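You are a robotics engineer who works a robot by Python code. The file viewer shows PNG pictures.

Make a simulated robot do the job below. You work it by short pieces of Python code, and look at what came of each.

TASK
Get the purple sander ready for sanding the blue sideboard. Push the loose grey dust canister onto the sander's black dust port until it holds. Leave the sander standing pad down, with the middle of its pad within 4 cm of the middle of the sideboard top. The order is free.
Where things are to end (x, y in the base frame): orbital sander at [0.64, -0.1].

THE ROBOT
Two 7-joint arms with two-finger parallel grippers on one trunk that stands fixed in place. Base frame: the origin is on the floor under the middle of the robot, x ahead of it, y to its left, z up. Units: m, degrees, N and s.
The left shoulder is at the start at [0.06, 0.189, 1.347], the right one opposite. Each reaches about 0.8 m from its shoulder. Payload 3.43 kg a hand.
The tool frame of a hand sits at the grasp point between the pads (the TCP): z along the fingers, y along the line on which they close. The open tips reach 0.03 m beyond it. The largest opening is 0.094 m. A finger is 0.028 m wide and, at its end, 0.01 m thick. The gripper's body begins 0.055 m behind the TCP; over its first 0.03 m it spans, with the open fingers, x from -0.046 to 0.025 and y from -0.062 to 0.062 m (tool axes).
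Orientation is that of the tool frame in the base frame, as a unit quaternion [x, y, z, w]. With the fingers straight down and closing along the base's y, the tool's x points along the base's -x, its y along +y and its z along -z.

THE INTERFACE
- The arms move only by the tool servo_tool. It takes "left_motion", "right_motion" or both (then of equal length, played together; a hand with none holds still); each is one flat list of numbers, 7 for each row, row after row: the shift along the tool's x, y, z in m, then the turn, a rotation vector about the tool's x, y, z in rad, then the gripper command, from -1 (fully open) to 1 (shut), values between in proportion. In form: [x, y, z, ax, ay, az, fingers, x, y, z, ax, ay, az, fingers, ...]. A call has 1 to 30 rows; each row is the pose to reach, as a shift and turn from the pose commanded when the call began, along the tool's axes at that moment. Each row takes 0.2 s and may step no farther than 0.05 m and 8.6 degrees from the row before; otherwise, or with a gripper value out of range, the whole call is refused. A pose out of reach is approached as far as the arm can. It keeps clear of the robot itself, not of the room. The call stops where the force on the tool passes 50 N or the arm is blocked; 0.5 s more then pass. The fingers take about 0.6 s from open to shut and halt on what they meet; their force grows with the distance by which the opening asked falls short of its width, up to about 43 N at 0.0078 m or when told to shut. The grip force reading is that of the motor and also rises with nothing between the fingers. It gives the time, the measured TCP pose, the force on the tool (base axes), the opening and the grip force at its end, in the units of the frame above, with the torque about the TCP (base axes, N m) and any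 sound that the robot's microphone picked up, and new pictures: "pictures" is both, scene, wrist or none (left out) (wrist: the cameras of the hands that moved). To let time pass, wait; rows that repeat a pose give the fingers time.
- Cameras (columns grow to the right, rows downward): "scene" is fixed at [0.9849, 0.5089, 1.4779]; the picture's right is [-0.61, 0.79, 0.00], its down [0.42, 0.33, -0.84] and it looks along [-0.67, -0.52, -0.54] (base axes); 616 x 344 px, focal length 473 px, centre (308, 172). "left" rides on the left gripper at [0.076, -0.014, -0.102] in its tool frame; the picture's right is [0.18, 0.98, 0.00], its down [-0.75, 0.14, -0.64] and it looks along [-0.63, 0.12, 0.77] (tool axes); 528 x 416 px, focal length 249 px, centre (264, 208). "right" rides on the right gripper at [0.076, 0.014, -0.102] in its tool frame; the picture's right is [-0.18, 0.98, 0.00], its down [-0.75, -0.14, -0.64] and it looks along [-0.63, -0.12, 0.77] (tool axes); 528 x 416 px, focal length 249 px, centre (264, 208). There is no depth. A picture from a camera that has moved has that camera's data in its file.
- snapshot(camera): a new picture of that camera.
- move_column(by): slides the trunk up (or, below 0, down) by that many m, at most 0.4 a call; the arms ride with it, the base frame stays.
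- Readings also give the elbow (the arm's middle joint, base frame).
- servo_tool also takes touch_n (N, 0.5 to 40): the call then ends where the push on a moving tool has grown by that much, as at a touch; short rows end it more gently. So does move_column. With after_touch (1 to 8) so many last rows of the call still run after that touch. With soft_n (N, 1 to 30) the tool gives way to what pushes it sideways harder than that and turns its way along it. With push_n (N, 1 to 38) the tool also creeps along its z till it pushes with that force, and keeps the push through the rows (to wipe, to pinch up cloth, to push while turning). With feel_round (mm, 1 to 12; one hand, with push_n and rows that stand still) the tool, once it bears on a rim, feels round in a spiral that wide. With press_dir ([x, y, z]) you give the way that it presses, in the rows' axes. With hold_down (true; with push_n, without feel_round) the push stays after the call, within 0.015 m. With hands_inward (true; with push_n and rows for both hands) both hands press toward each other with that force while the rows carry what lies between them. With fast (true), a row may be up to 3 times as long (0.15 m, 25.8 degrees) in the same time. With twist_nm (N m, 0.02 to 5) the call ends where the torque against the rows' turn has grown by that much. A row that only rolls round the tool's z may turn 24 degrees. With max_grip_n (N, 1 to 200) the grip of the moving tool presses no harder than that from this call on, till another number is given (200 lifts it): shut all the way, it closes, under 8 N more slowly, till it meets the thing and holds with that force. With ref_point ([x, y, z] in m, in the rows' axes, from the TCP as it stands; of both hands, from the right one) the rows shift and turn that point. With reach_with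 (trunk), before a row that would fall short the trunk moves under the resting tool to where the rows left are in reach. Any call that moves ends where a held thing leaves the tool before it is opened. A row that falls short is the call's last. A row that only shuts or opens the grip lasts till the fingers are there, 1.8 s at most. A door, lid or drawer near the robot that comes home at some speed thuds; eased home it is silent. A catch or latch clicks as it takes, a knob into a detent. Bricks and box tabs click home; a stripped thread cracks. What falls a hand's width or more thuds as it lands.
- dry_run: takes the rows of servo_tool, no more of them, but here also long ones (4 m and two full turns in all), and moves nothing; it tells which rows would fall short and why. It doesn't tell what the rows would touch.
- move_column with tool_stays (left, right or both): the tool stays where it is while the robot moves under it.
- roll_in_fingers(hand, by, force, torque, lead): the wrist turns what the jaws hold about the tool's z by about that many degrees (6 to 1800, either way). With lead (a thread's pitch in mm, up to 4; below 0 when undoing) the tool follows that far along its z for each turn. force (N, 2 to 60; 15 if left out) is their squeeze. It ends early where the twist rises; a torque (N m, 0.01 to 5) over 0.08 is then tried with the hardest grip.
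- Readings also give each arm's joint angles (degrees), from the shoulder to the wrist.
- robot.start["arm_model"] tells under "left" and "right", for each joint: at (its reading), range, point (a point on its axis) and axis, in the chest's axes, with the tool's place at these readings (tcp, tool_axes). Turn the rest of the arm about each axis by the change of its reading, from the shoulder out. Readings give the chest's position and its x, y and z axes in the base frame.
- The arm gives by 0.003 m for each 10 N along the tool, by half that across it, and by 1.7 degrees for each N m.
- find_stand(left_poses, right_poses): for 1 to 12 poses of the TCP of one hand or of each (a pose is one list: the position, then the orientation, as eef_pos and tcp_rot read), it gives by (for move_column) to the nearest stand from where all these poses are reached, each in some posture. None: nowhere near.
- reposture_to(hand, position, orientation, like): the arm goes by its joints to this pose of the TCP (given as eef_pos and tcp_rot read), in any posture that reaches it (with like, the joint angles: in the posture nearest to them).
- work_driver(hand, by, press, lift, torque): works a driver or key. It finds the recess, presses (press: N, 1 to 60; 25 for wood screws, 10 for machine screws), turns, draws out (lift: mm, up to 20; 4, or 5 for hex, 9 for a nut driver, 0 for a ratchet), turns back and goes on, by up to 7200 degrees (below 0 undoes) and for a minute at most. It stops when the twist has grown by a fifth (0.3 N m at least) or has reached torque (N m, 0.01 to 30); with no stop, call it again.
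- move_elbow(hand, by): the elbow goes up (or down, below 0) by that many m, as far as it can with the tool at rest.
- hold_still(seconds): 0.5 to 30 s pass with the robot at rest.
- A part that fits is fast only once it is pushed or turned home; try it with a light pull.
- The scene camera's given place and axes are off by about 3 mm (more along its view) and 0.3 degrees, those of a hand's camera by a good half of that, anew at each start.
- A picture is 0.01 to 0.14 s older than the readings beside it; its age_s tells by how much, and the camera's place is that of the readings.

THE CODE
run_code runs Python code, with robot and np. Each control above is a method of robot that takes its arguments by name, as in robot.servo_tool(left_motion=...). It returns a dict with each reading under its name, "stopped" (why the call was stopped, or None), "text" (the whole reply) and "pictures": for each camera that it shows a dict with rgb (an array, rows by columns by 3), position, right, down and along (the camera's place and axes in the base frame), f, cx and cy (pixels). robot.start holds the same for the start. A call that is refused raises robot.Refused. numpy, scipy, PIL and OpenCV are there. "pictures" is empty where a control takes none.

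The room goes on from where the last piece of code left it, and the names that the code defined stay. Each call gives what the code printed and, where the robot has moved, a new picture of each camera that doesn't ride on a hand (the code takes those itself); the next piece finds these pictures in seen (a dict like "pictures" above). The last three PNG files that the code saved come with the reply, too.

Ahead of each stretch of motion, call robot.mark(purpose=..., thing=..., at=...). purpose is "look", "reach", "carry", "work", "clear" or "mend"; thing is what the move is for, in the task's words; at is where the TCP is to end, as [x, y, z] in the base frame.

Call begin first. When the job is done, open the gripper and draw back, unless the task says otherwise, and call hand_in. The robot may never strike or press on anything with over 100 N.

Request:
begin()

```text
The code runs in /workdir/runs/start0.
time: 0.0
left_eef_pos: [0.3857, 0.2912, 1.1709]
left_tcp_rot: [-0.001, 1.0, 0.0, -0.001]
left_ft_force: [0.3, 0.0, -0.3]
left_ft_torque: [-0.02, -0.01, 0.03]
left_width: 0.0941
left_gripper_force: 0.0
left_joint angles: [17.5, 18.6, 20.9, 111.4, 0.0, 29.0, -17.4]
left_elbow: [0.2295, 0.2429, 1.5974]
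right_eef_pos: [0.3487, -0.0289, 1.1768]
right_tcp_rot: [0.0, 1.0, 0.0, -0.002]
right_ft_force: [-0.1, 0.2, -0.2]
right_ft_torque: [0.04, -0.03, -0.02]
right_width: 0.094
right_gripper_force: 0.1
right_joint angles: [-28.9, 9.1, 33.6, 106.0, 0.0, 31.3, 28.9]
right_elbow: [0.2025, -0.1145, 1.5978]
trunk travel left (down, up): [-0.919, 0.071]
chest position: [0.0016, 0.0012, 1.3465]
chest axes: [[1.0, 0.0004, -0.0013], [-0.0004, 1.0, -0.0007], [0.0013, 0.0007, 1.0]]
at 0 s; pictures: scene
```

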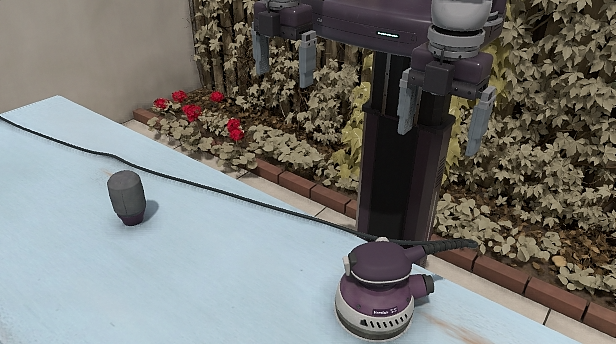

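```python
from PIL import Image
import json
print(robot.start.keys())
print(robot.start['text'])
print(robot.start['arm_model'])
P={}
for c in ['scene','left','right']:
    r=robot.snapshot(camera=c)
    p=r['pictures'][c]; P[c]=p
    print(c,{k:v for k,v in p.items() if k!='rgb'})
    im=Image.fromarray(p['rgb']); im=im.resize((im.width*2,im.height*2),Image.LANCZOS); im.save(f'{c}.png')
```

```text
dict_keys(['stopped', 'text', 'time', 'left_eef_pos', 'left_tcp_rot', 'left_ft_force', 'left_ft_torque', 'left_width', 'left_gripper_force', 'left_joint angles', 'left_elbow', 'right_eef_pos', 'right_tcp_rot', 'right_ft_force', 'right_ft_torque', 'right_width', 'right_gripper_force', 'right_joint angles', 'right_elbow', 'trunk travel left (down, up)', 'chest position', 'chest axes', 'pictures', 'arm_model'])
time: 0.0
left_eef_pos: [0.3857, 0.2912, 1.1709]
left_tcp_rot: [-0.001, 1.0, 0.0, -0.001]
left_ft_force: [0.3, 0.0, -0.3]
left_ft_torque: [-0.02, -0.01, 0.03]
left_width: 0.0941
left_gripper_force: 0.0
left_joint angles: [17.5, 18.6, 20.9, 111.4, 0.0, 29.0, -17.4]
left_elbow: [0.2295, 0.2429, 1.5974]
right_eef_pos: [0.3487, -0.0289, 1.1768]
right_tcp_rot: [0.0, 1.0, 0.0, -0.002]
right_ft_force: [-0.1, 0.2, -0.2]
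right_ft_torque: [0.04, -0.03, -0.02]
right_width: 0.094
right_gripper_force: 0.1
right_joint angles: [-28.9, 9.1, 33.6, 106.0, 0.0, 31.3, 28.9]
right_elbow: [0.2025, -0.1145, 1.5978]
trunk travel left (down, up): [-0.919, 0.071]
chest position: [0.0016, 0.0012, 1.3465]
chest axes: [[1.0, 0.0004, -0.0013], [-0.0004, 1.0, -0.0007], [0.0013, 0.0007, 1.0]]
{'left': {'at': [17.47, 18.63, 20.88, 111.45, 0.0, 29.03, -17.45], 'range': [[-129.0, 129.0], [-18.0, 155.0], [-26.0, 95.0], [2.0, 147.0], [-164.0, 164.0], [-115.0, 55.0], [-172.0, 172.0]], 'point': [[0.0584, 0.1879, -0.0994], [0.0583, 0.1878, 0.0006], [0.1065, 0.203, 0.1511], [0.2282, 0.2412, 0.2517], [0.2973, 0.263, 0.193], [0.3827, 0.2899, 0.0323], [0.3828, 0.29, -0.0377]], 'axis': [[-0.0013, -0.0007, 1.0], [-0.3002, 0.9539, 0.0003], [-0.3002, 0.9539, 0.0003], [-0.3002, 0.9539, 0.0003], [-0.4642, -0.1464, 0.8736], [-0.3002, 0.9539, 0.0003], [-0.0016, -0.0008, 1.0]], 'slides': [False, False, False, False, False, False, False], 'tcp': [0.383, 0.2901, -0.1727], 'tool_axes': [[-1.0, -0.0004, -0.0016], [-0.0004, 1.0, 0.0008], [0.0016, 0.0008, -1.0]]}, 'right': {'at': [-28.94, 9.11, 33.62, 105.97, -0.02, 31.31, 28.93], 'range': [[-129.0, 129.0], [-18.0, 155.0], [-26.0, 95.0], [2.0, 147.0], [-164.0, 164.0], [-115.0, 55.0], [-172.0, 172.0]], 'point': [[0.0584, -0.1897, -0.0997], [0.0583, -0.1898, 0.0003], [0.0801, -0.1778, 0.1571], [0.1965, -0.1134, 0.2504], [0.2619, -0.0773, 0.1946], [0.3457, -0.0309, 0.0376], [0.3458, -0.0308, -0.0324]], 'axis': [[0.0013, 0.0007, -1.0], [-0.4839, 0.8751, 0.0], [-0.4839, 0.8751, 0.0], [-0.4839, 0.8751, 0.0], [0.4559, 0.2521, -0.8536], [-0.4842, 0.875, -0.0002], [0.0014, 0.0006, -1.0]], 'slides': [False, False, False, False, False, False, False], 'tcp': [0.346, -0.0308, -0.1674], 'tool_axes':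 [[-1.0, -0.0004, -0.0014], [-0.0004, 1.0, 0.0006], [0.0014, 0.0006, -1.0]]}}
scene {'position': array([0.9849, 0.5089, 1.4779]), 'right': array([-0.6112,  0.7915,  0.    ]), 'down': array([ 0.4247,  0.328 , -0.8438]), 'along': array([-0.6679, -0.5157, -0.5366]), 'f': 472.6, 'cx': 308.0, 'cy': 172.0, 'age_s': 0.084}
left {'position': array([0.3096, 0.2769, 1.2736]), 'right': array([-1.850e-01,  9.828e-01,  9.000e-04]), 'down': array([0.7545, 0.1415, 0.6408]), 'along': array([ 0.6296,  0.1192, -0.7677]), 'f': 248.7, 'cx': 264.0, 'cy': 208.0, 'age_s': 0.072}
right {'position': array([ 0.2738, -0.0142,  1.2795]), 'right': array([ 1.839e-01,  9.830e-01, -2.000e-04]), 'down': array([ 0.7543, -0.141 ,  0.6411]), 'along': array([ 0.6302, -0.1182, -0.7674]), 'f': 248.7, 'cx': 264.0, 'cy': 208.0, 'age_s': 0.095}
at 0 s; pictures: scene.png, left.png, right.png
```

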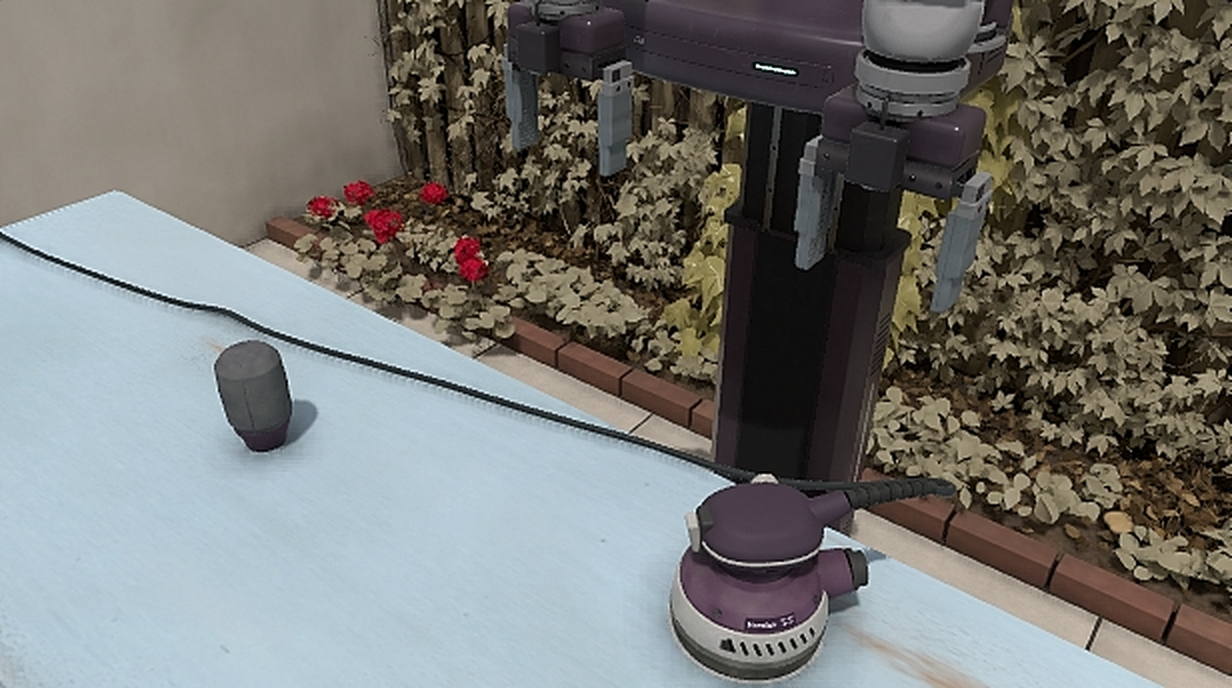

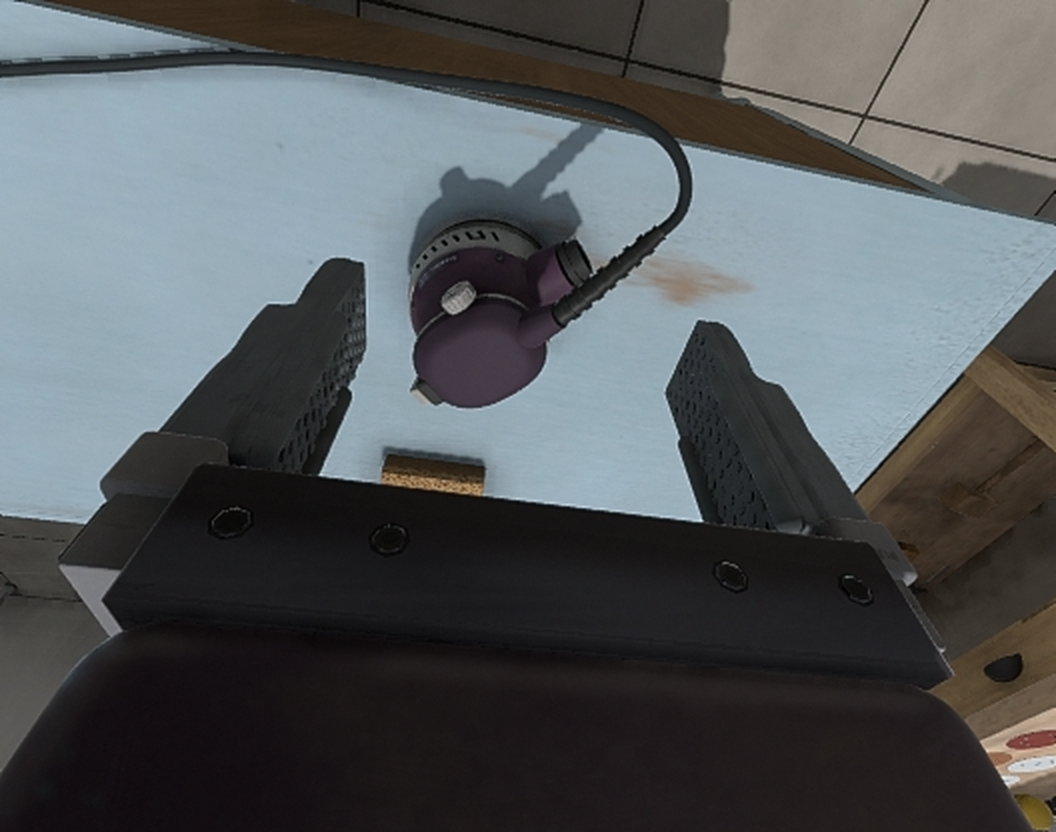

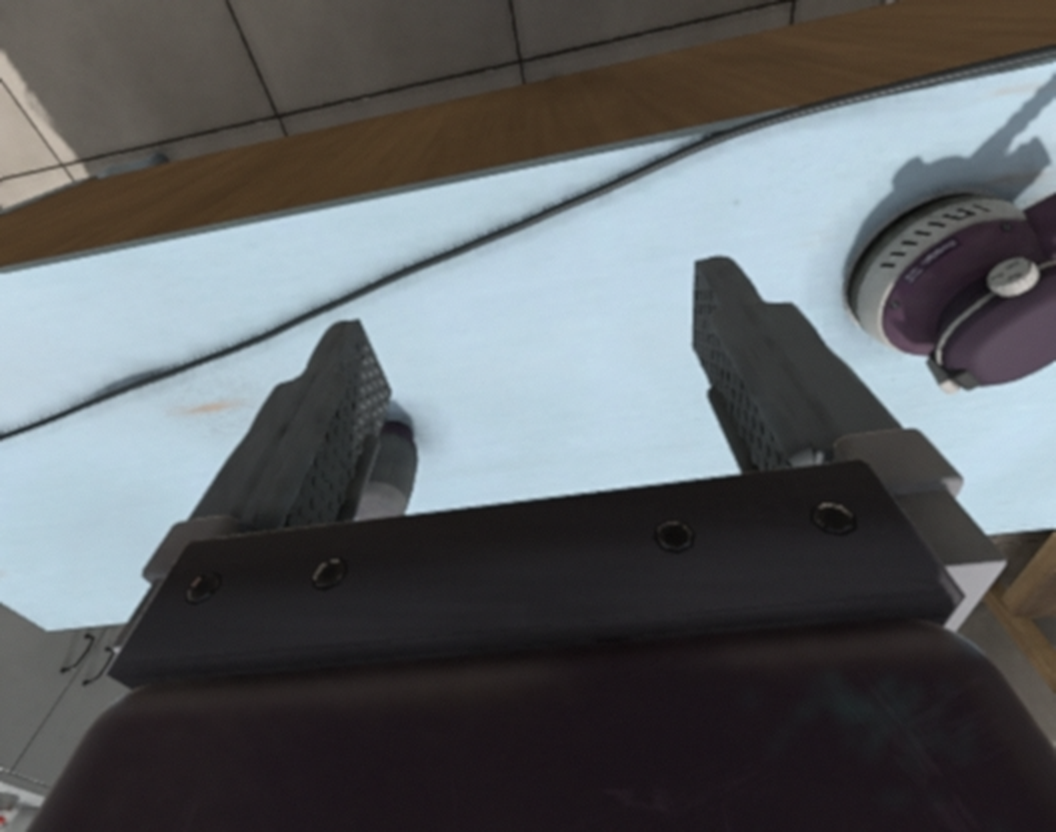

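```python
from PIL import ImageDraw
def avgsnap(c,n=6):
    a=[]
    for i in range(n):
        p=robot.snapshot(camera=c)['pictures'][c]; a.append(p['rgb'].astype(float))
    p=dict(p); p['rgb']=np.mean(a,0).round().astype(np.uint8); return p
for c in ['scene','left','right']: P[c]=avgsnap(c)
def crop(p,box,s,name,grid=10,gamma=1.0,pts=None,lines=None):
    a=p['rgb'].astype(float)/255
    a=(a**gamma*255).astype(np.uint8)
    x0,y0,x1,y1=box
    im=Image.fromarray(a).crop(box).resize(((x1-x0)*s,(y1-y0)*s),Image.BICUBIC)
    d=ImageDraw.Draw(im)
    if grid:
        for x in range((x0//grid+1)*grid,x1,grid):
            d.line([((x-x0)*s,0),((x-x0)*s,6)],fill=(255,255,0)); d.text(((x-x0)*s-8,7),str(x),fill=(255,0,0))
            for y in range((y0//grid+1)*grid,y1,grid):
                d.point([((x-x0)*s,(y-y0)*s)],fill=(255,255,0))
        for y in range((y0//grid+1)*grid,y1,grid):
            d.line([(0,(y-y0)*s),(6,(y-y0)*s)],fill=(255,255,0)); d.text((8,(y-y0)*s-5),str(y),fill=(255,0,0))
    if pts is not None:
        for u,v in pts:
            X,Y=(u-x0)*s,(v-y0)*s; d.ellipse([X-2,Y-2,X+2,Y+2],fill=(0,255,0))
    if lines is not None:
        for L in lines:
            d.line([((u-x0)*s,(v-y0)*s) for u,v in L],fill=(0,255,0))
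    im.save(name); return im
crop(P['scene'],(320,220,490,344),7,'a.png',gamma=.7)
crop(P['left'],(190,70,350,220),7,'b.png',gamma=.6)
crop(P['scene'],(90,155,170,235),10,'c.png',gamma=.7)
```

```text
at 0 s; pictures: a.png, b.png, c.png
```

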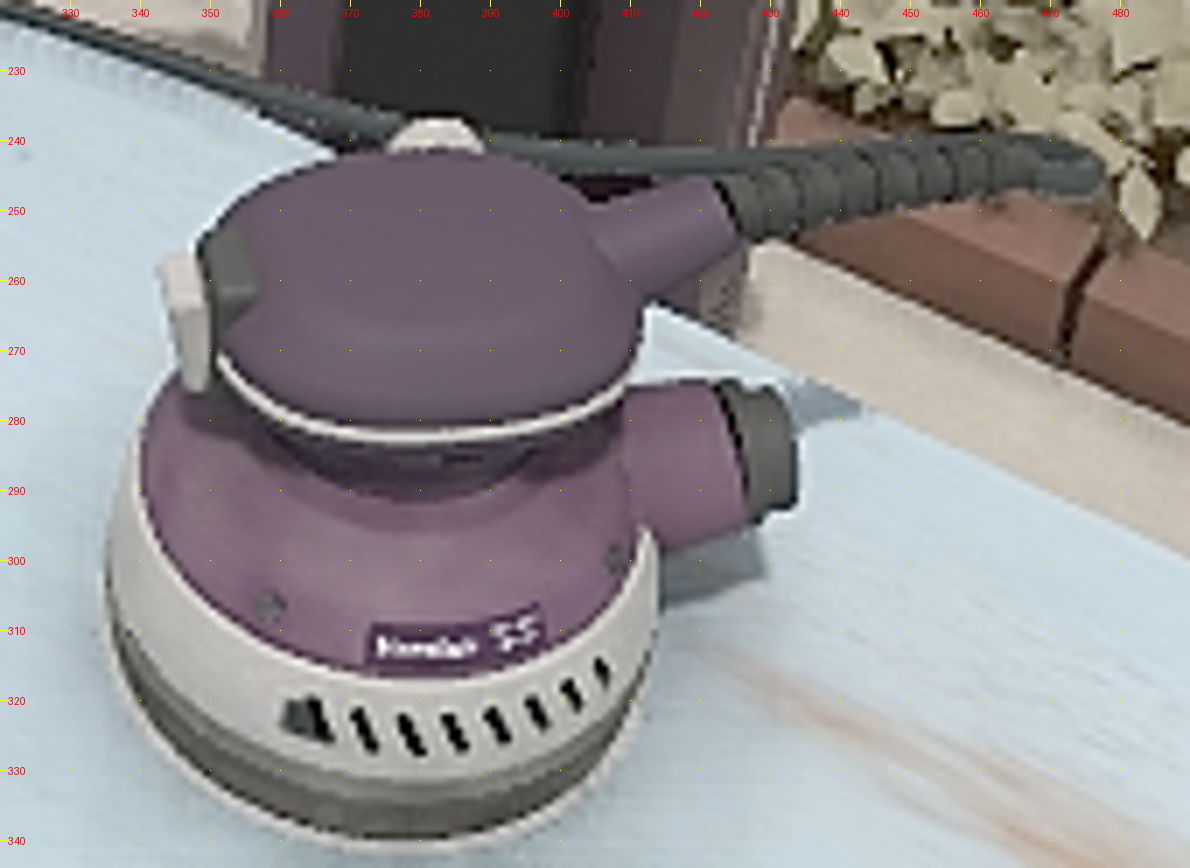

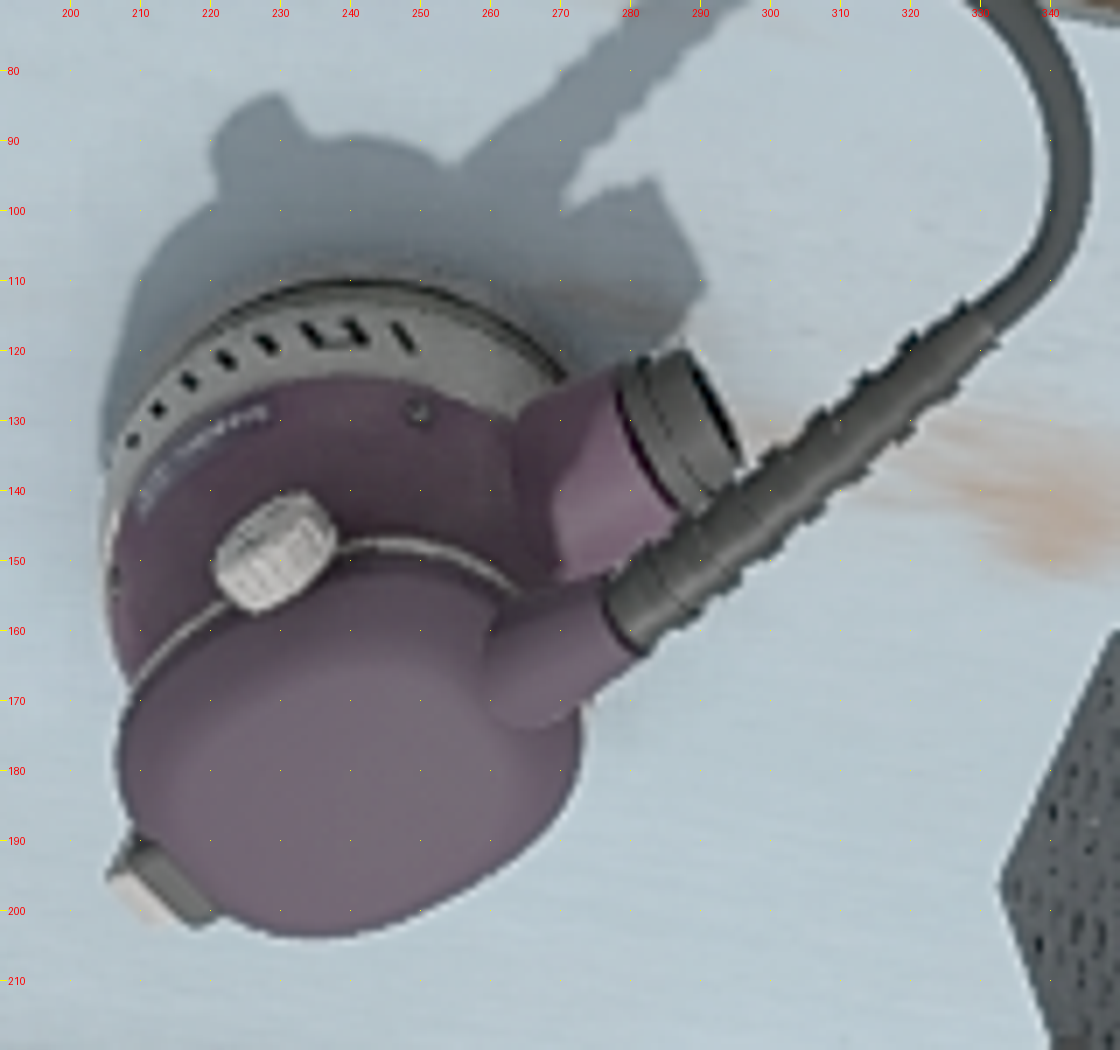

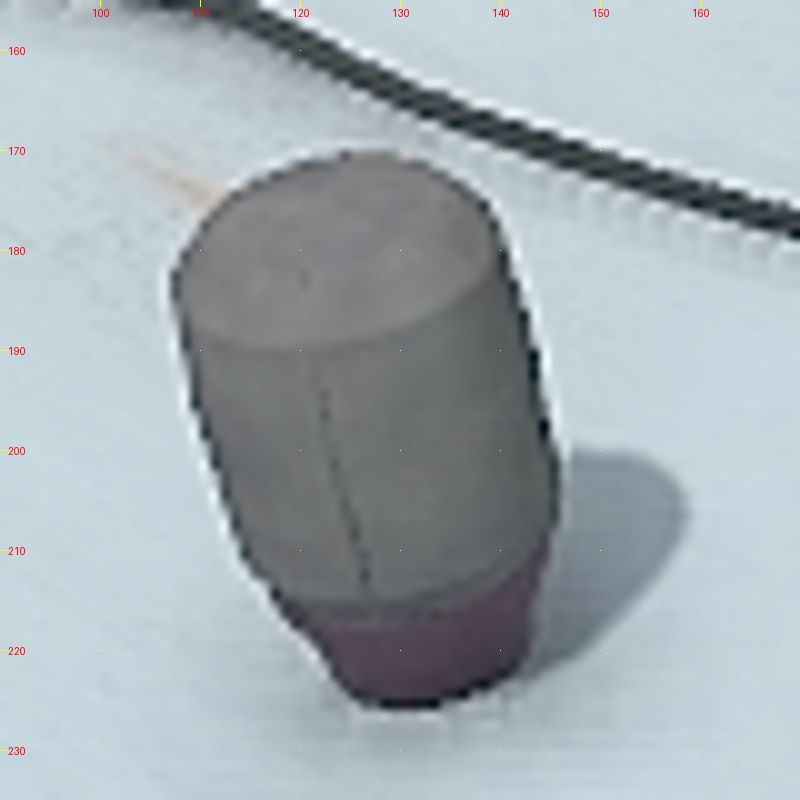

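```python
from scipy.spatial.transform import Rotation as R, Slerp
from scipy.optimize import least_squares
np.set_printoptions(precision=4,suppress=True)
def ray(p,u,v):
    d=p['along']+p['right']*(u-p['cx'])/p['f']+p['down']*(v-p['cy'])/p['f']
    return np.array(p['position']),d/np.linalg.norm(d)
def proj(p,X):
    X=np.atleast_2d(X)-p['position']; z=X@p['along']
    return np.c_[p['cx']+p['f']*(X@p['right'])/z,p['cy']+p['f']*(X@p['down'])/z]
def tri(obs):
    A=np.zeros((3,3));b=np.zeros(3)
    for p,u,v in obs:
        o,d=ray(p,u,v); M=np.eye(3)-np.outer(d,d); A+=M; b+=M@o
    X=np.linalg.solve(A,b)
    return X,[ (proj(p,X)[0]-[u,v]).round(1) for p,u,v in obs]
def onz(p,u,v,z):
    o,d=ray(p,u,v); return o+d*(z-o[2])/d[2]
S,L,Rr=P['scene'],P['left'],P['right']
print('port tip',tri([(S,431,283.5),(L,292,128.5)]))
print('port root',tri([(S,424.5,284.5),(L,283,133.5)]))
print('cord root',tri([(S,423.5,249.5),(L,279.5,158)]))
print('dial',tri([(S,382,242),(L,229,149),(Rr,506,138)]))
print('switch',tri([(S,346,259),(L,210,198),(Rr,476,193)]))
print('spot',tri([(S,323,242),(L,140,73),(Rr,368,101)]))
print('stain',tri([(S,110,174),(Rr,105,204)]))
crop(Rr,(410,80,528,210),8,'a.png',gamma=.7)
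crop(Rr,(160,185,240,270),10,'b.png',gamma=.7)
crop(L,(0,0,528,300),3,'c.png',gamma=.7,grid=20)
```

```text
port tip (array([0.4411, 0.3389, 0.9289]), [array([2.4, 0.4]), array([-2.6,  0.4])])
port root (array([0.4501, 0.3299, 0.9288]), [array([1.1, 0.2]), array([-1.2,  0.2])])
cord root (array([0.4534, 0.3209, 0.9989]), [array([1.9, 0.4]), array([-2.2,  0.3])])
dial (array([0.4605, 0.2573, 0.9845]), [array([3. , 0.5]), array([-2.5,  0.3]), array([-1.8,  0.9])])
switch (array([0.5363, 0.2398, 0.9946]), [array([3.4, 0.4]), array([-1.5,  0.9]), array([-2.7,  0.7])])
spot (array([0.4208, 0.1171, 0.8824]), [array([3.2, 0.7]), array([-2. ,  0.9]), array([-2.3,  1.4])])
stain (array([ 0.5361, -0.4063,  0.8829]), [array([3.1, 2.9]), array([-3.5,  3.4])])
at 0 s; pictures: a.png, b.png, c.png
```

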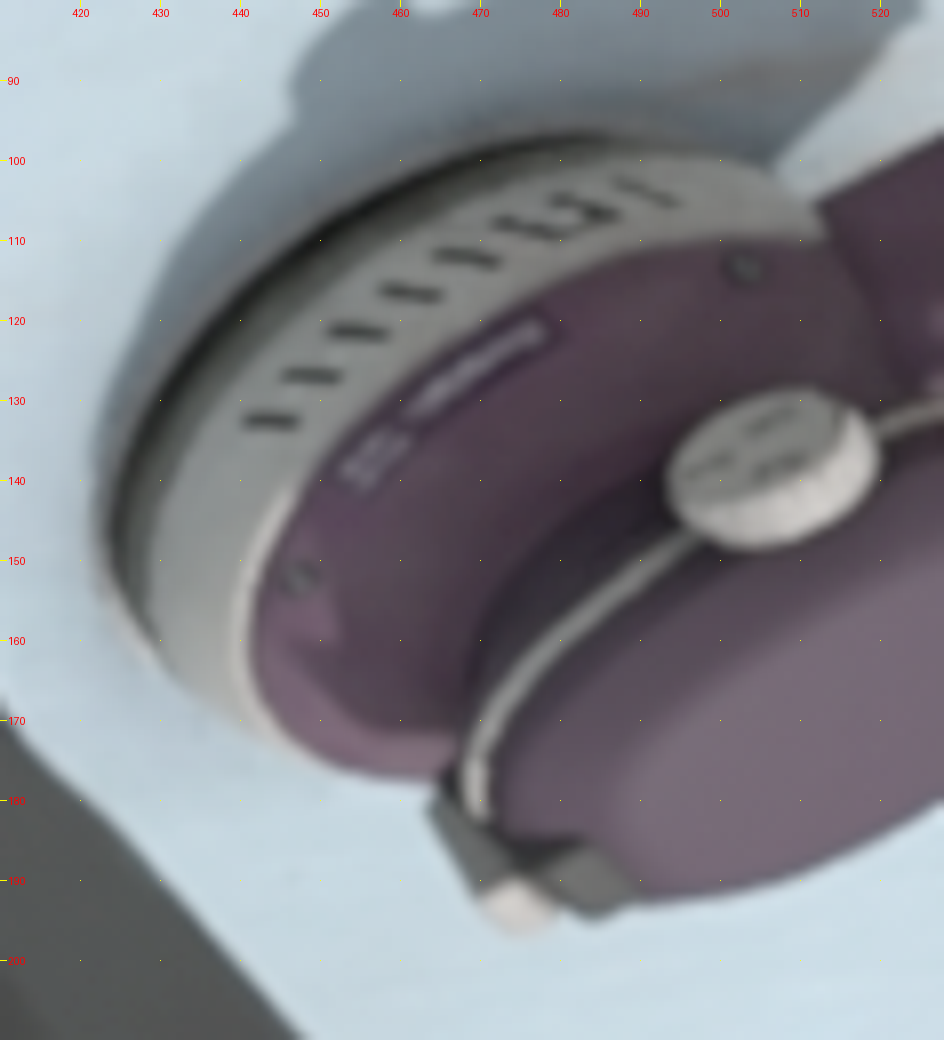

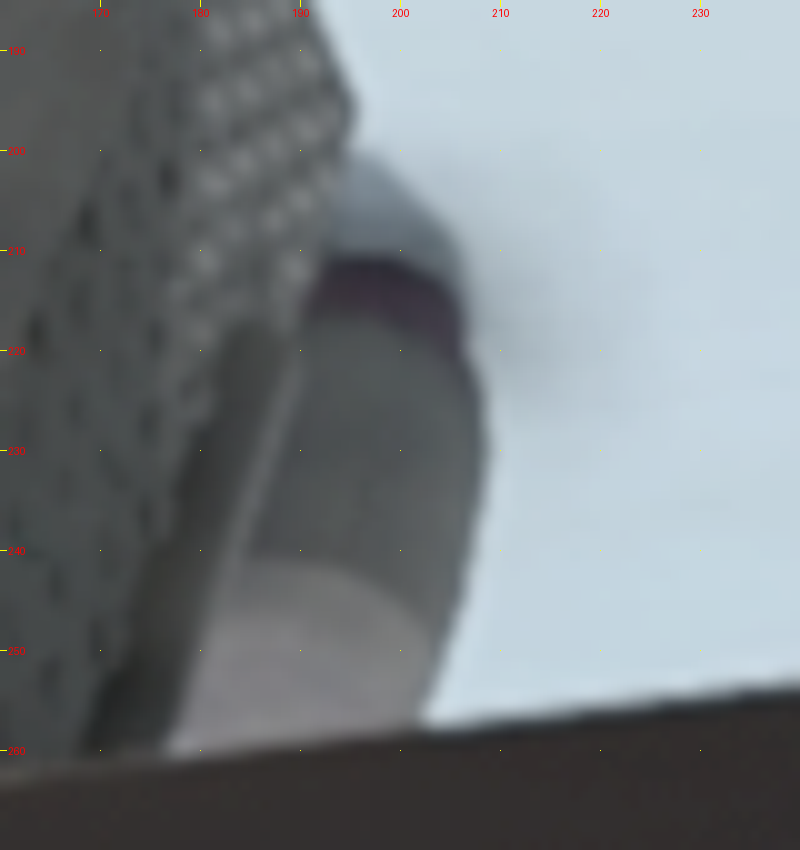

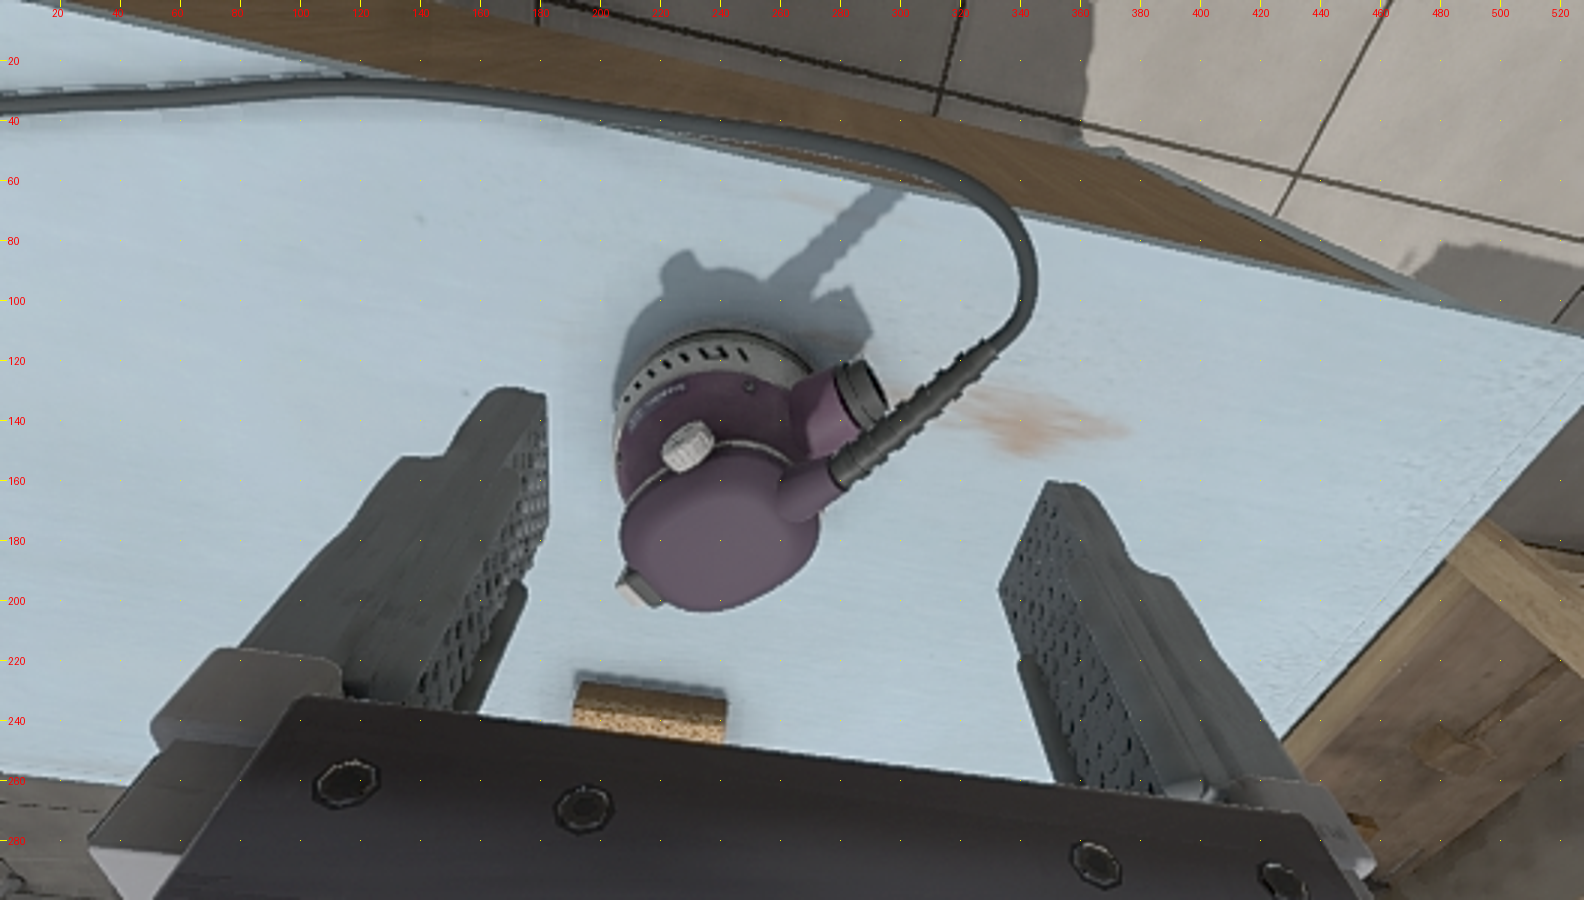

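```python
crop(L,(125,60,175,145),12,'a.png',gamma=1.5,grid=5)
crop(Rr,(340,85,400,180),11,'b.png',gamma=1.2,grid=5)
for nm,ob in dict(screw1=[(L,250,128.7),(Rr,503.2,113.3)],screw2=[(L,206.3,152.5),(Rr,447.4,152.4)],spot=[(L,140,72.8),(Rr,368.3,101)],vent=[(L,209,132.8),(Rr,444,132.7)],vent7=[(L,247.5,118),(Rr,490.8,103.8)]).items():
    print(nm,tri(ob))
zt=0.882
print('front edge L',[onz(L,u,v,zt) for u,v in [(60,12),(220,46),(400,85.5),(520,111.5)]])
print('front edge R',[onz(Rr,u,v,zt) for u,v in [(0,136),(200,97),(340,69)]])
print('front edge S',[onz(S,u,v,zt) for u,v in [(59,95.5),(360,238),(440,276),(490,299.5)]])
print('far edge',onz(L,20,259,zt),onz(Rr,24,315,zt),onz(Rr,510,267,zt),'left end',onz(L,496,172,zt),onz(L,430,244,zt))
print('block',onz(L,193,227,zt),onz(L,242,232,zt))
print('can bottom',onz(S,132.5,219.5,zt),onz(Rr,197,217,zt))
print('relief end',tri([(S,463,243.5),(L,330,116.5)]))
```

```text
screw1 (array([0.4485, 0.2833, 0.9376]), [array([-0.2,  0.6]), array([ 0.2, -0.6])])
screw2 (array([0.4966, 0.225 , 0.9378]), [array([-0.2,  0.7]), array([ 0.1, -0.7])])
spot (array([0.4188, 0.1204, 0.8836]), [array([-0.1,  0.2]), array([ 0. , -0.2])])
vent (array([0.474 , 0.2247, 0.9181]), [array([-0.1,  0.5]), array([ 0.1, -0.5])])
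vent7 (array([0.4414, 0.2778, 0.918 ]), [array([-0.1,  0.4]), array([ 0.1, -0.4])])
front edge L [array([0.367 , 0.0314, 0.882 ]), array([0.366 , 0.2284, 0.882 ]), array([0.3663, 0.4892, 0.882 ]), array([0.3661, 0.6918, 0.882 ])]
front edge R [array([ 0.3642, -0.4818,  0.882 ]), array([ 0.3667, -0.1305,  0.882 ]), array([0.3673, 0.078 , 0.882 ])]
front edge S [array([ 0.3672, -0.9597,  0.882 ]), array([0.3695, 0.1603, 0.882 ]), array([0.3701, 0.3254, 0.882 ]), array([0.3699, 0.4135, 0.882 ])]
far edge [ 0.9032 -0.2246  0.882 ] [ 0.9026 -0.9263  0.882 ] [0.9138 0.5158 0.882 ] left end [0.468  0.7395 0.882 ] [0.6669 0.739  0.882 ]
block [0.7127 0.1949 0.882 ] [0.7083 0.3024 0.882 ]
can bottom [ 0.603  -0.2359  0.882 ] [ 0.5986 -0.2215  0.882 ]
relief end (array([0.3958, 0.3631, 0.994 ]), [array([3.7, 0.1]), array([-5. ,  0.7])])
at 0 s; pictures: a.png, b.png
```

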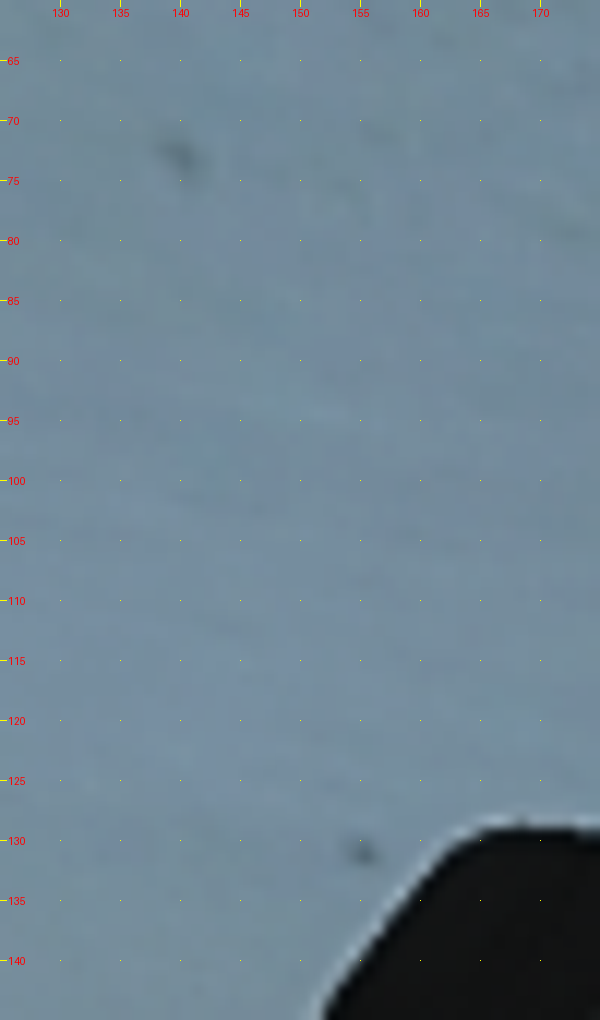

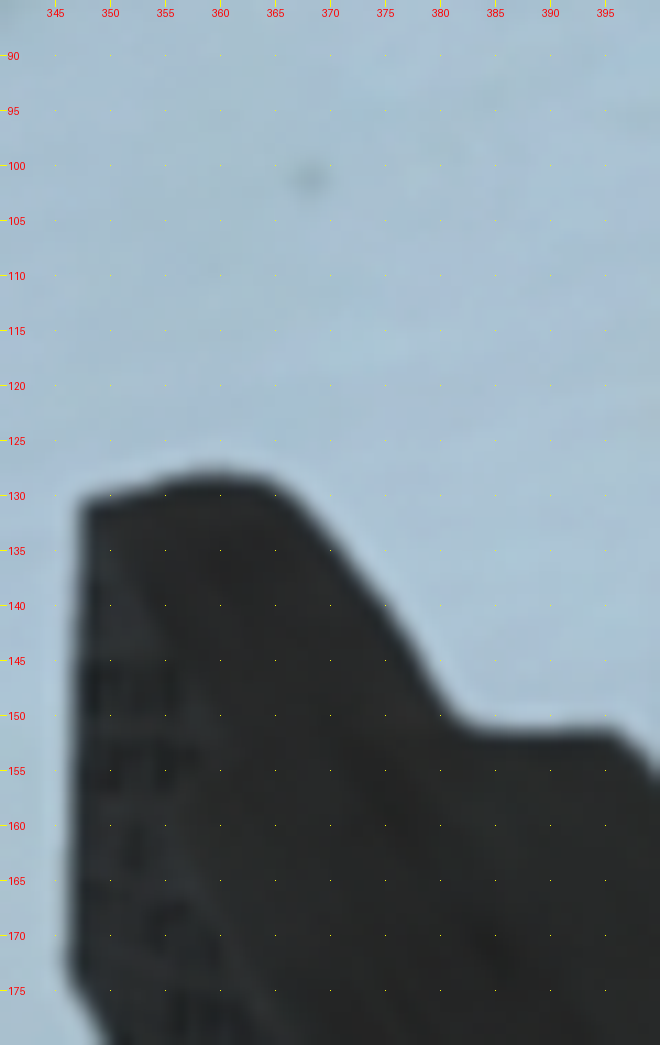

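```python
def px(l,org,s): return np.array(l,float)/s+np.array(org)
def adj(p,c):
    q=dict(p); Q=R.from_rotvec(c[3:6]).as_matrix()
    q['position']=p['position']+c[:3]
    for k in ['right','down','along']: q[k]=Q@p[k]
    return q
tt=np.linspace(0,2*np.pi,241)
def dist2curve(uv,C):
    A=C[:-1];B=C[1:];D=B-A;out=[]
    for q in np.atleast_2d(uv):
        t=np.clip(((q-A)*D).sum(1)/((D*D).sum(1)+1e-12),0,1); E=q-(A+t[:,None]*D); n=np.linalg.norm(E,axis=1); i=n.argmin()
        out.append(n[i]*np.sign(D[i,0]*E[i,1]-D[i,1]*E[i,0]))
    return np.array(out)
obs={'S':{k:px(v,(320,220),7) for k,v in dict(pad=[(110,620),(140,700),(210,775),(280,815),(350,837),(420,841),(490,831),(560,797),(630,715)],
 pg=[(140,470),(160,535),(210,595),(280,642),(350,668),(420,679),(490,674),(560,646),(610,600),(635,550)],
 st=[(220,360),(260,398),(320,425),(380,436),(440,437),(500,432),(560,418),(610,392),(632,368)],
 sfm=[(270,605)],srm=[(615,557)],p1=[(712,385),(728,420),(740,460),(748,520)],p2=[(775,390),(793,425),(800,470),(793,508)]).items()},
 'L':{k:px(v,(190,70),7) for k,v in dict(pad=[(210,318),(280,287),(350,277),(420,283),(490,310),(560,368)],
 pg=[(115,530),(150,465),(210,415),(280,385),(350,374),(420,380),(490,405)],
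 st=[(135,680),(175,637),(215,607),(345,547),(390,543),(440,550),(490,572),(520,593)],srp=[(420,411)],
 p1=[(617,375),(622,420),(645,470),(678,512)],p2=[(685,352),(697,395),(718,437),(740,465)]).items()},
 'R':{k:px(v,(410,80),8) for k,v in dict(pad=[(110,530),(130,440),(180,345),(250,270),(330,207),(420,162),(500,138),(580,131)],
 pg=[(250,640),(270,550),(320,465),(400,378),(480,315),(560,272),(640,245),(720,234),(800,237)],
 st=[(477,790),(495,720),(540,660),(610,598),(680,545),(890,425),(940,410)],srp=[(746,267)],sfp=[(299,579)]).items()}}
names='x y z th Rp R2 h2 xa A B h3 sx sy hs hp d1 r1 d2 r2 qx qy'.split()
x0=[.495,.275,.882,2.35,.062,.055,.045,0,.045,.037,.1,.035,.035,.055,.047,.07,.018,.085,.015,.419,.12]
def sframe(m):
    a=np.array([np.cos(m['th']),np.sin(m['th']),0]); b=np.array([-a[1],a[0],0]); return np.array([m['x'],m['y'],m['z']]),np.c_[a,b,[0,0,1]]
def scurves(m):
    o,M=sframe(m); c,s=np.cos(tt),np.sin(tt); one=np.ones_like(tt)
    C=dict(pad=np.c_[m['Rp']*c,m['Rp']*s,.002*one],pg=np.c_[m['R2']*c,m['R2']*s,m['h2']*one],st=np.c_[m['xa']+m['A']*c,m['B']*s,m['h3']*one],
      p1=np.c_[m['d1']*one,m['r1']*c,m['hp']+m['r1']*s],p2=np.c_[m['d2']*one,m['r2']*c,m['hp']+m['r2']*s],
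      sfm=[[-m['sx'],-m['sy'],m['hs']]],srm=[[m['sx'],-m['sy'],m['hs']]],sfp=[[-m['sx'],m['sy'],m['hs']]],srp=[[m['sx'],m['sy'],m['hs']]])
    return {k:np.array(v)@M.T+o for k,v in C.items()}
def res(x):
    m=dict(zip(names,x)); n=len(names); cs=x[n:n+6];cl=x[n+6:n+12];cr=x[n+12:]
    cams=dict(S=adj(S,cs),L=adj(L,cl),R=adj(Rr,cr)); C=scurves(m); r=[]
    for c,o in obs.items():
        for k,uv in o.items():
            q=proj(cams[c],C[k])
            r+=list(((q-uv).ravel() if len(q)==1 else dist2curve(uv,q))/.4)
    for c,uv in dict(S=(323.2,242.1),L=(140,72.9),R=(368.2,101.2)).items():
        r+=list((proj(cams[c],[m['qx'],m['qy'],m['z']])[0]-uv)/.4)
    r+=list(cs/np.r_[[.003]*3,[.006]*3])+list(cl/np.r_[[.0017]*3,[.003]*3])+list(cr/np.r_[[.0017]*3,[.003]*3])
    return np.array(r)
f=least_squares(res,np.r_[x0,np.zeros(18)],x_scale=.01,loss='soft_l1')
M0=dict(zip(names,f.x)); print({k:round(v,4) for k,v in M0.items()},np.degrees(M0['th'])); n=len(names)
cs,cl,cr=f.x[n:n+6],f.x[n+6:n+12],f.x[n+12:]; print(cs,cl,cr,np.sqrt(np.mean(f.fun**2)))
S2,L2,R2=adj(S,cs),adj(L,cl),adj(Rr,cr)
C=scurves(M0)
crop(S,(320,220,490,344),7,'a.png',gamma=.7,lines=[proj(S2,v) for v in C.values() if len(v)>1])
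crop(L,(190,70,350,220),7,'b.png',gamma=.6,lines=[proj(L2,v) for v in C.values() if len(v)>1])
o,M=sframe(M0)
for nm,ob in dict(dial=[(L2,229.3,148.8),(R2,506.6,138.6)],cord=[(S2,423.5,249.5),(L2,279.5,158)],switch=[(S2,346,259),(L2,210,198),(R2,475,193)]).items():
    X,e=tri(ob); print(nm,(X-o)@M,e)
```

```text
{'x': np.float64(0.5032), 'y': np.float64(0.2801), 'z': np.float64(0.8769), 'th': np.float64(2.3221), 'Rp': np.float64(0.0602), 'R2': np.float64(0.0554), 'h2': np.float64(0.048), 'xa': np.float64(0.0019), 'A': np.float64(0.0493), 'B': np.float64(0.0397), 'h3': np.float64(0.1017), 'sx': np.float64(0.0391), 'sy': np.float64(0.0362), 'hs': np.float64(0.0576), 'hp': np.float64(0.0458), 'd1': np.float64(0.0743), 'r1': np.float64(0.0177), 'd2': np.float64(0.0872), 'r2': np.float64(0.0175), 'qx': np.float64(0.4209), 'qy': np.float64(0.1207)} 133.04550762567956
[-0.0012 -0.0001 -0.0009  0.0081 -0.0025 -0.0074] [0.0006 0.0014 0.0004 0.003  0.0006 0.0009] [-0.0002 -0.0013 -0.0002 -0.0004  0.0007  0.0002] 1.3992143883535861
dial [0.015  0.0415 0.1027] [array([-0.1,  0.2]), array([ 0.1, -0.3])]
cord [0.0672 0.004  0.1196] [array([-0.1, -0. ]), array([ 0.1, -0. ])]
switch [-0.0505 -0.0001  0.1144] [array([0.1, 0.2]), array([-0.4, -0. ]), array([ 0.3, -0. ])]
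at 0 s; pictures: a.png, b.png
```

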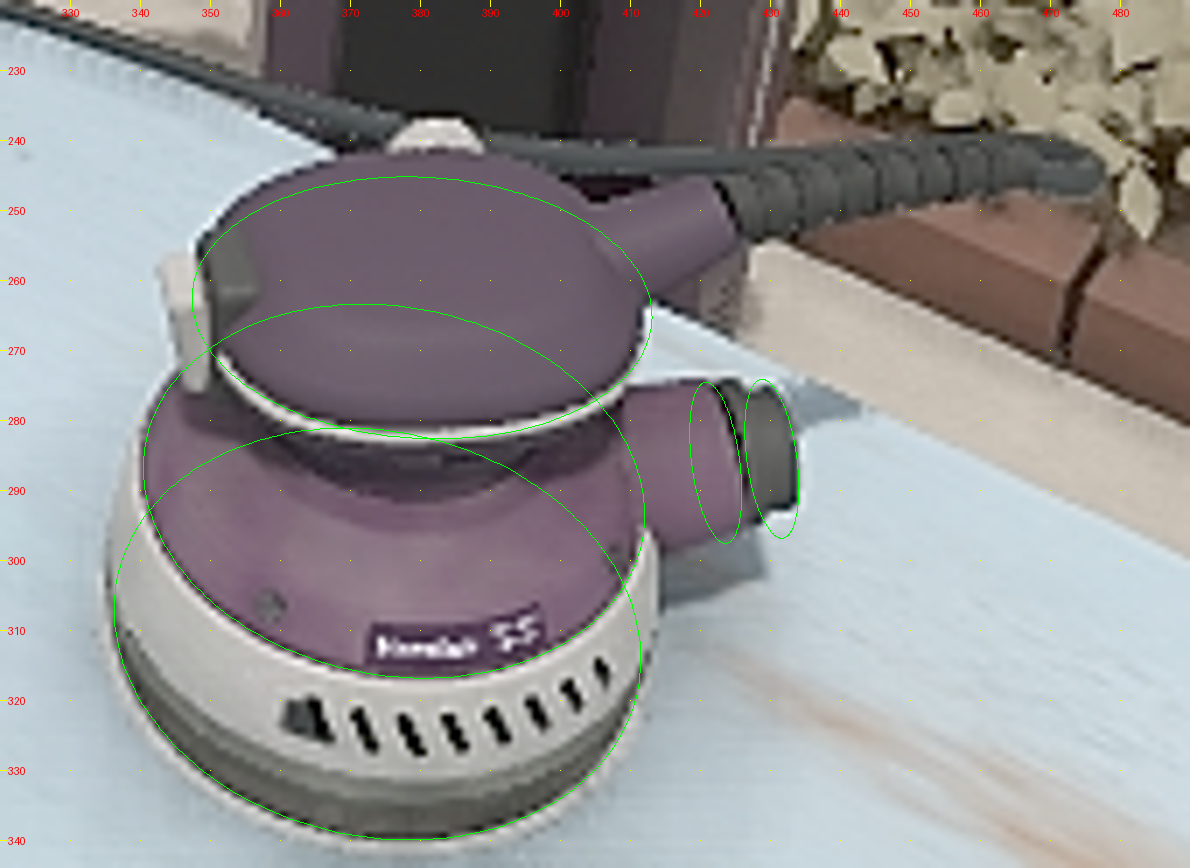

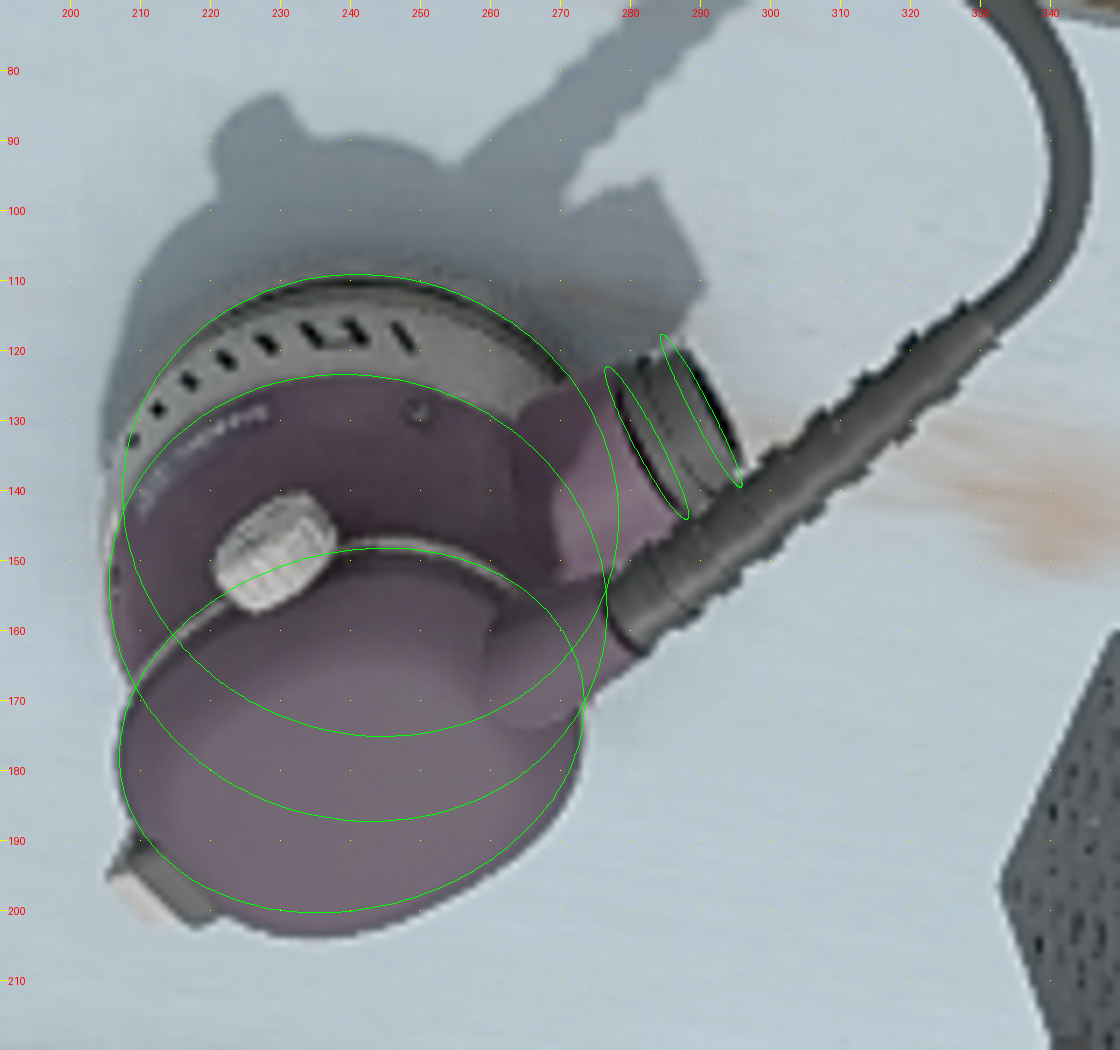

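```python
co={'S':{k:px(v,(90,155),10) for k,v in dict(top=[(172,285),(200,338),(250,352),(310,351),(370,342),(430,318),(480,280),(497,235),(470,190),(420,160),(360,152),(300,165),(240,195),(195,240)],
  bot=[(345,692),(380,707),(420,708),(470,700),(510,680),(530,650)],mid=[(290,605),(340,620),(400,618),(460,602),(510,573),(545,535)]).items()},
 'R':{k:px(v,(160,185),10) for k,v in dict(top=[(255,556),(310,560),(360,576),(405,605),(428,645)],bot=[(330,260),(370,254),(410,262),(445,285),(462,315)],mid=[(320,315),(370,316),(420,335),(460,370)]).items()}}
def ccur(x):
    c,s=np.cos(tt),np.sin(tt); one=np.ones_like(tt)
    return dict(top=np.c_[x[0]+x[3]*c,x[1]+x[3]*s,(x[2]+x[4])*one],bot=np.c_[x[0]+x[5]*c,x[1]+x[5]*s,x[2]*one],mid=np.c_[x[0]+x[6]*c,x[1]+x[6]*s,(x[2]+x[7])*one])
def cres(x):
    C=ccur(x); r=[]
    for c,cam in [('S',S2),('R',R2)]:
        for k,uv in co[c].items(): r+=list(dist2curve(uv,proj(cam,C[k])))
    return np.array(r)
fc=least_squares(cres,[.6,-.225,.879,.028,.1,.02,.028,.025],x_scale=.01); print(fc.x,np.std(fc.fun))
C=ccur(fc.x)
crop(S,(90,155,170,235),10,'a.png',gamma=.7,lines=[proj(S2,v) for v in C.values()])
crop(Rr,(160,185,240,270),10,'b.png',gamma=.7,lines=[proj(R2,v) for v in C.values()])
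crop(S,(240,0,520,170),5,'c.png',gamma=.7,grid=20)
```

```text
[ 0.6007 -0.2209  0.8772  0.0306  0.0973  0.0177  0.0268  0.0297] 0.6200922933740742
at 0 s; pictures: a.png, b.png, c.png
```

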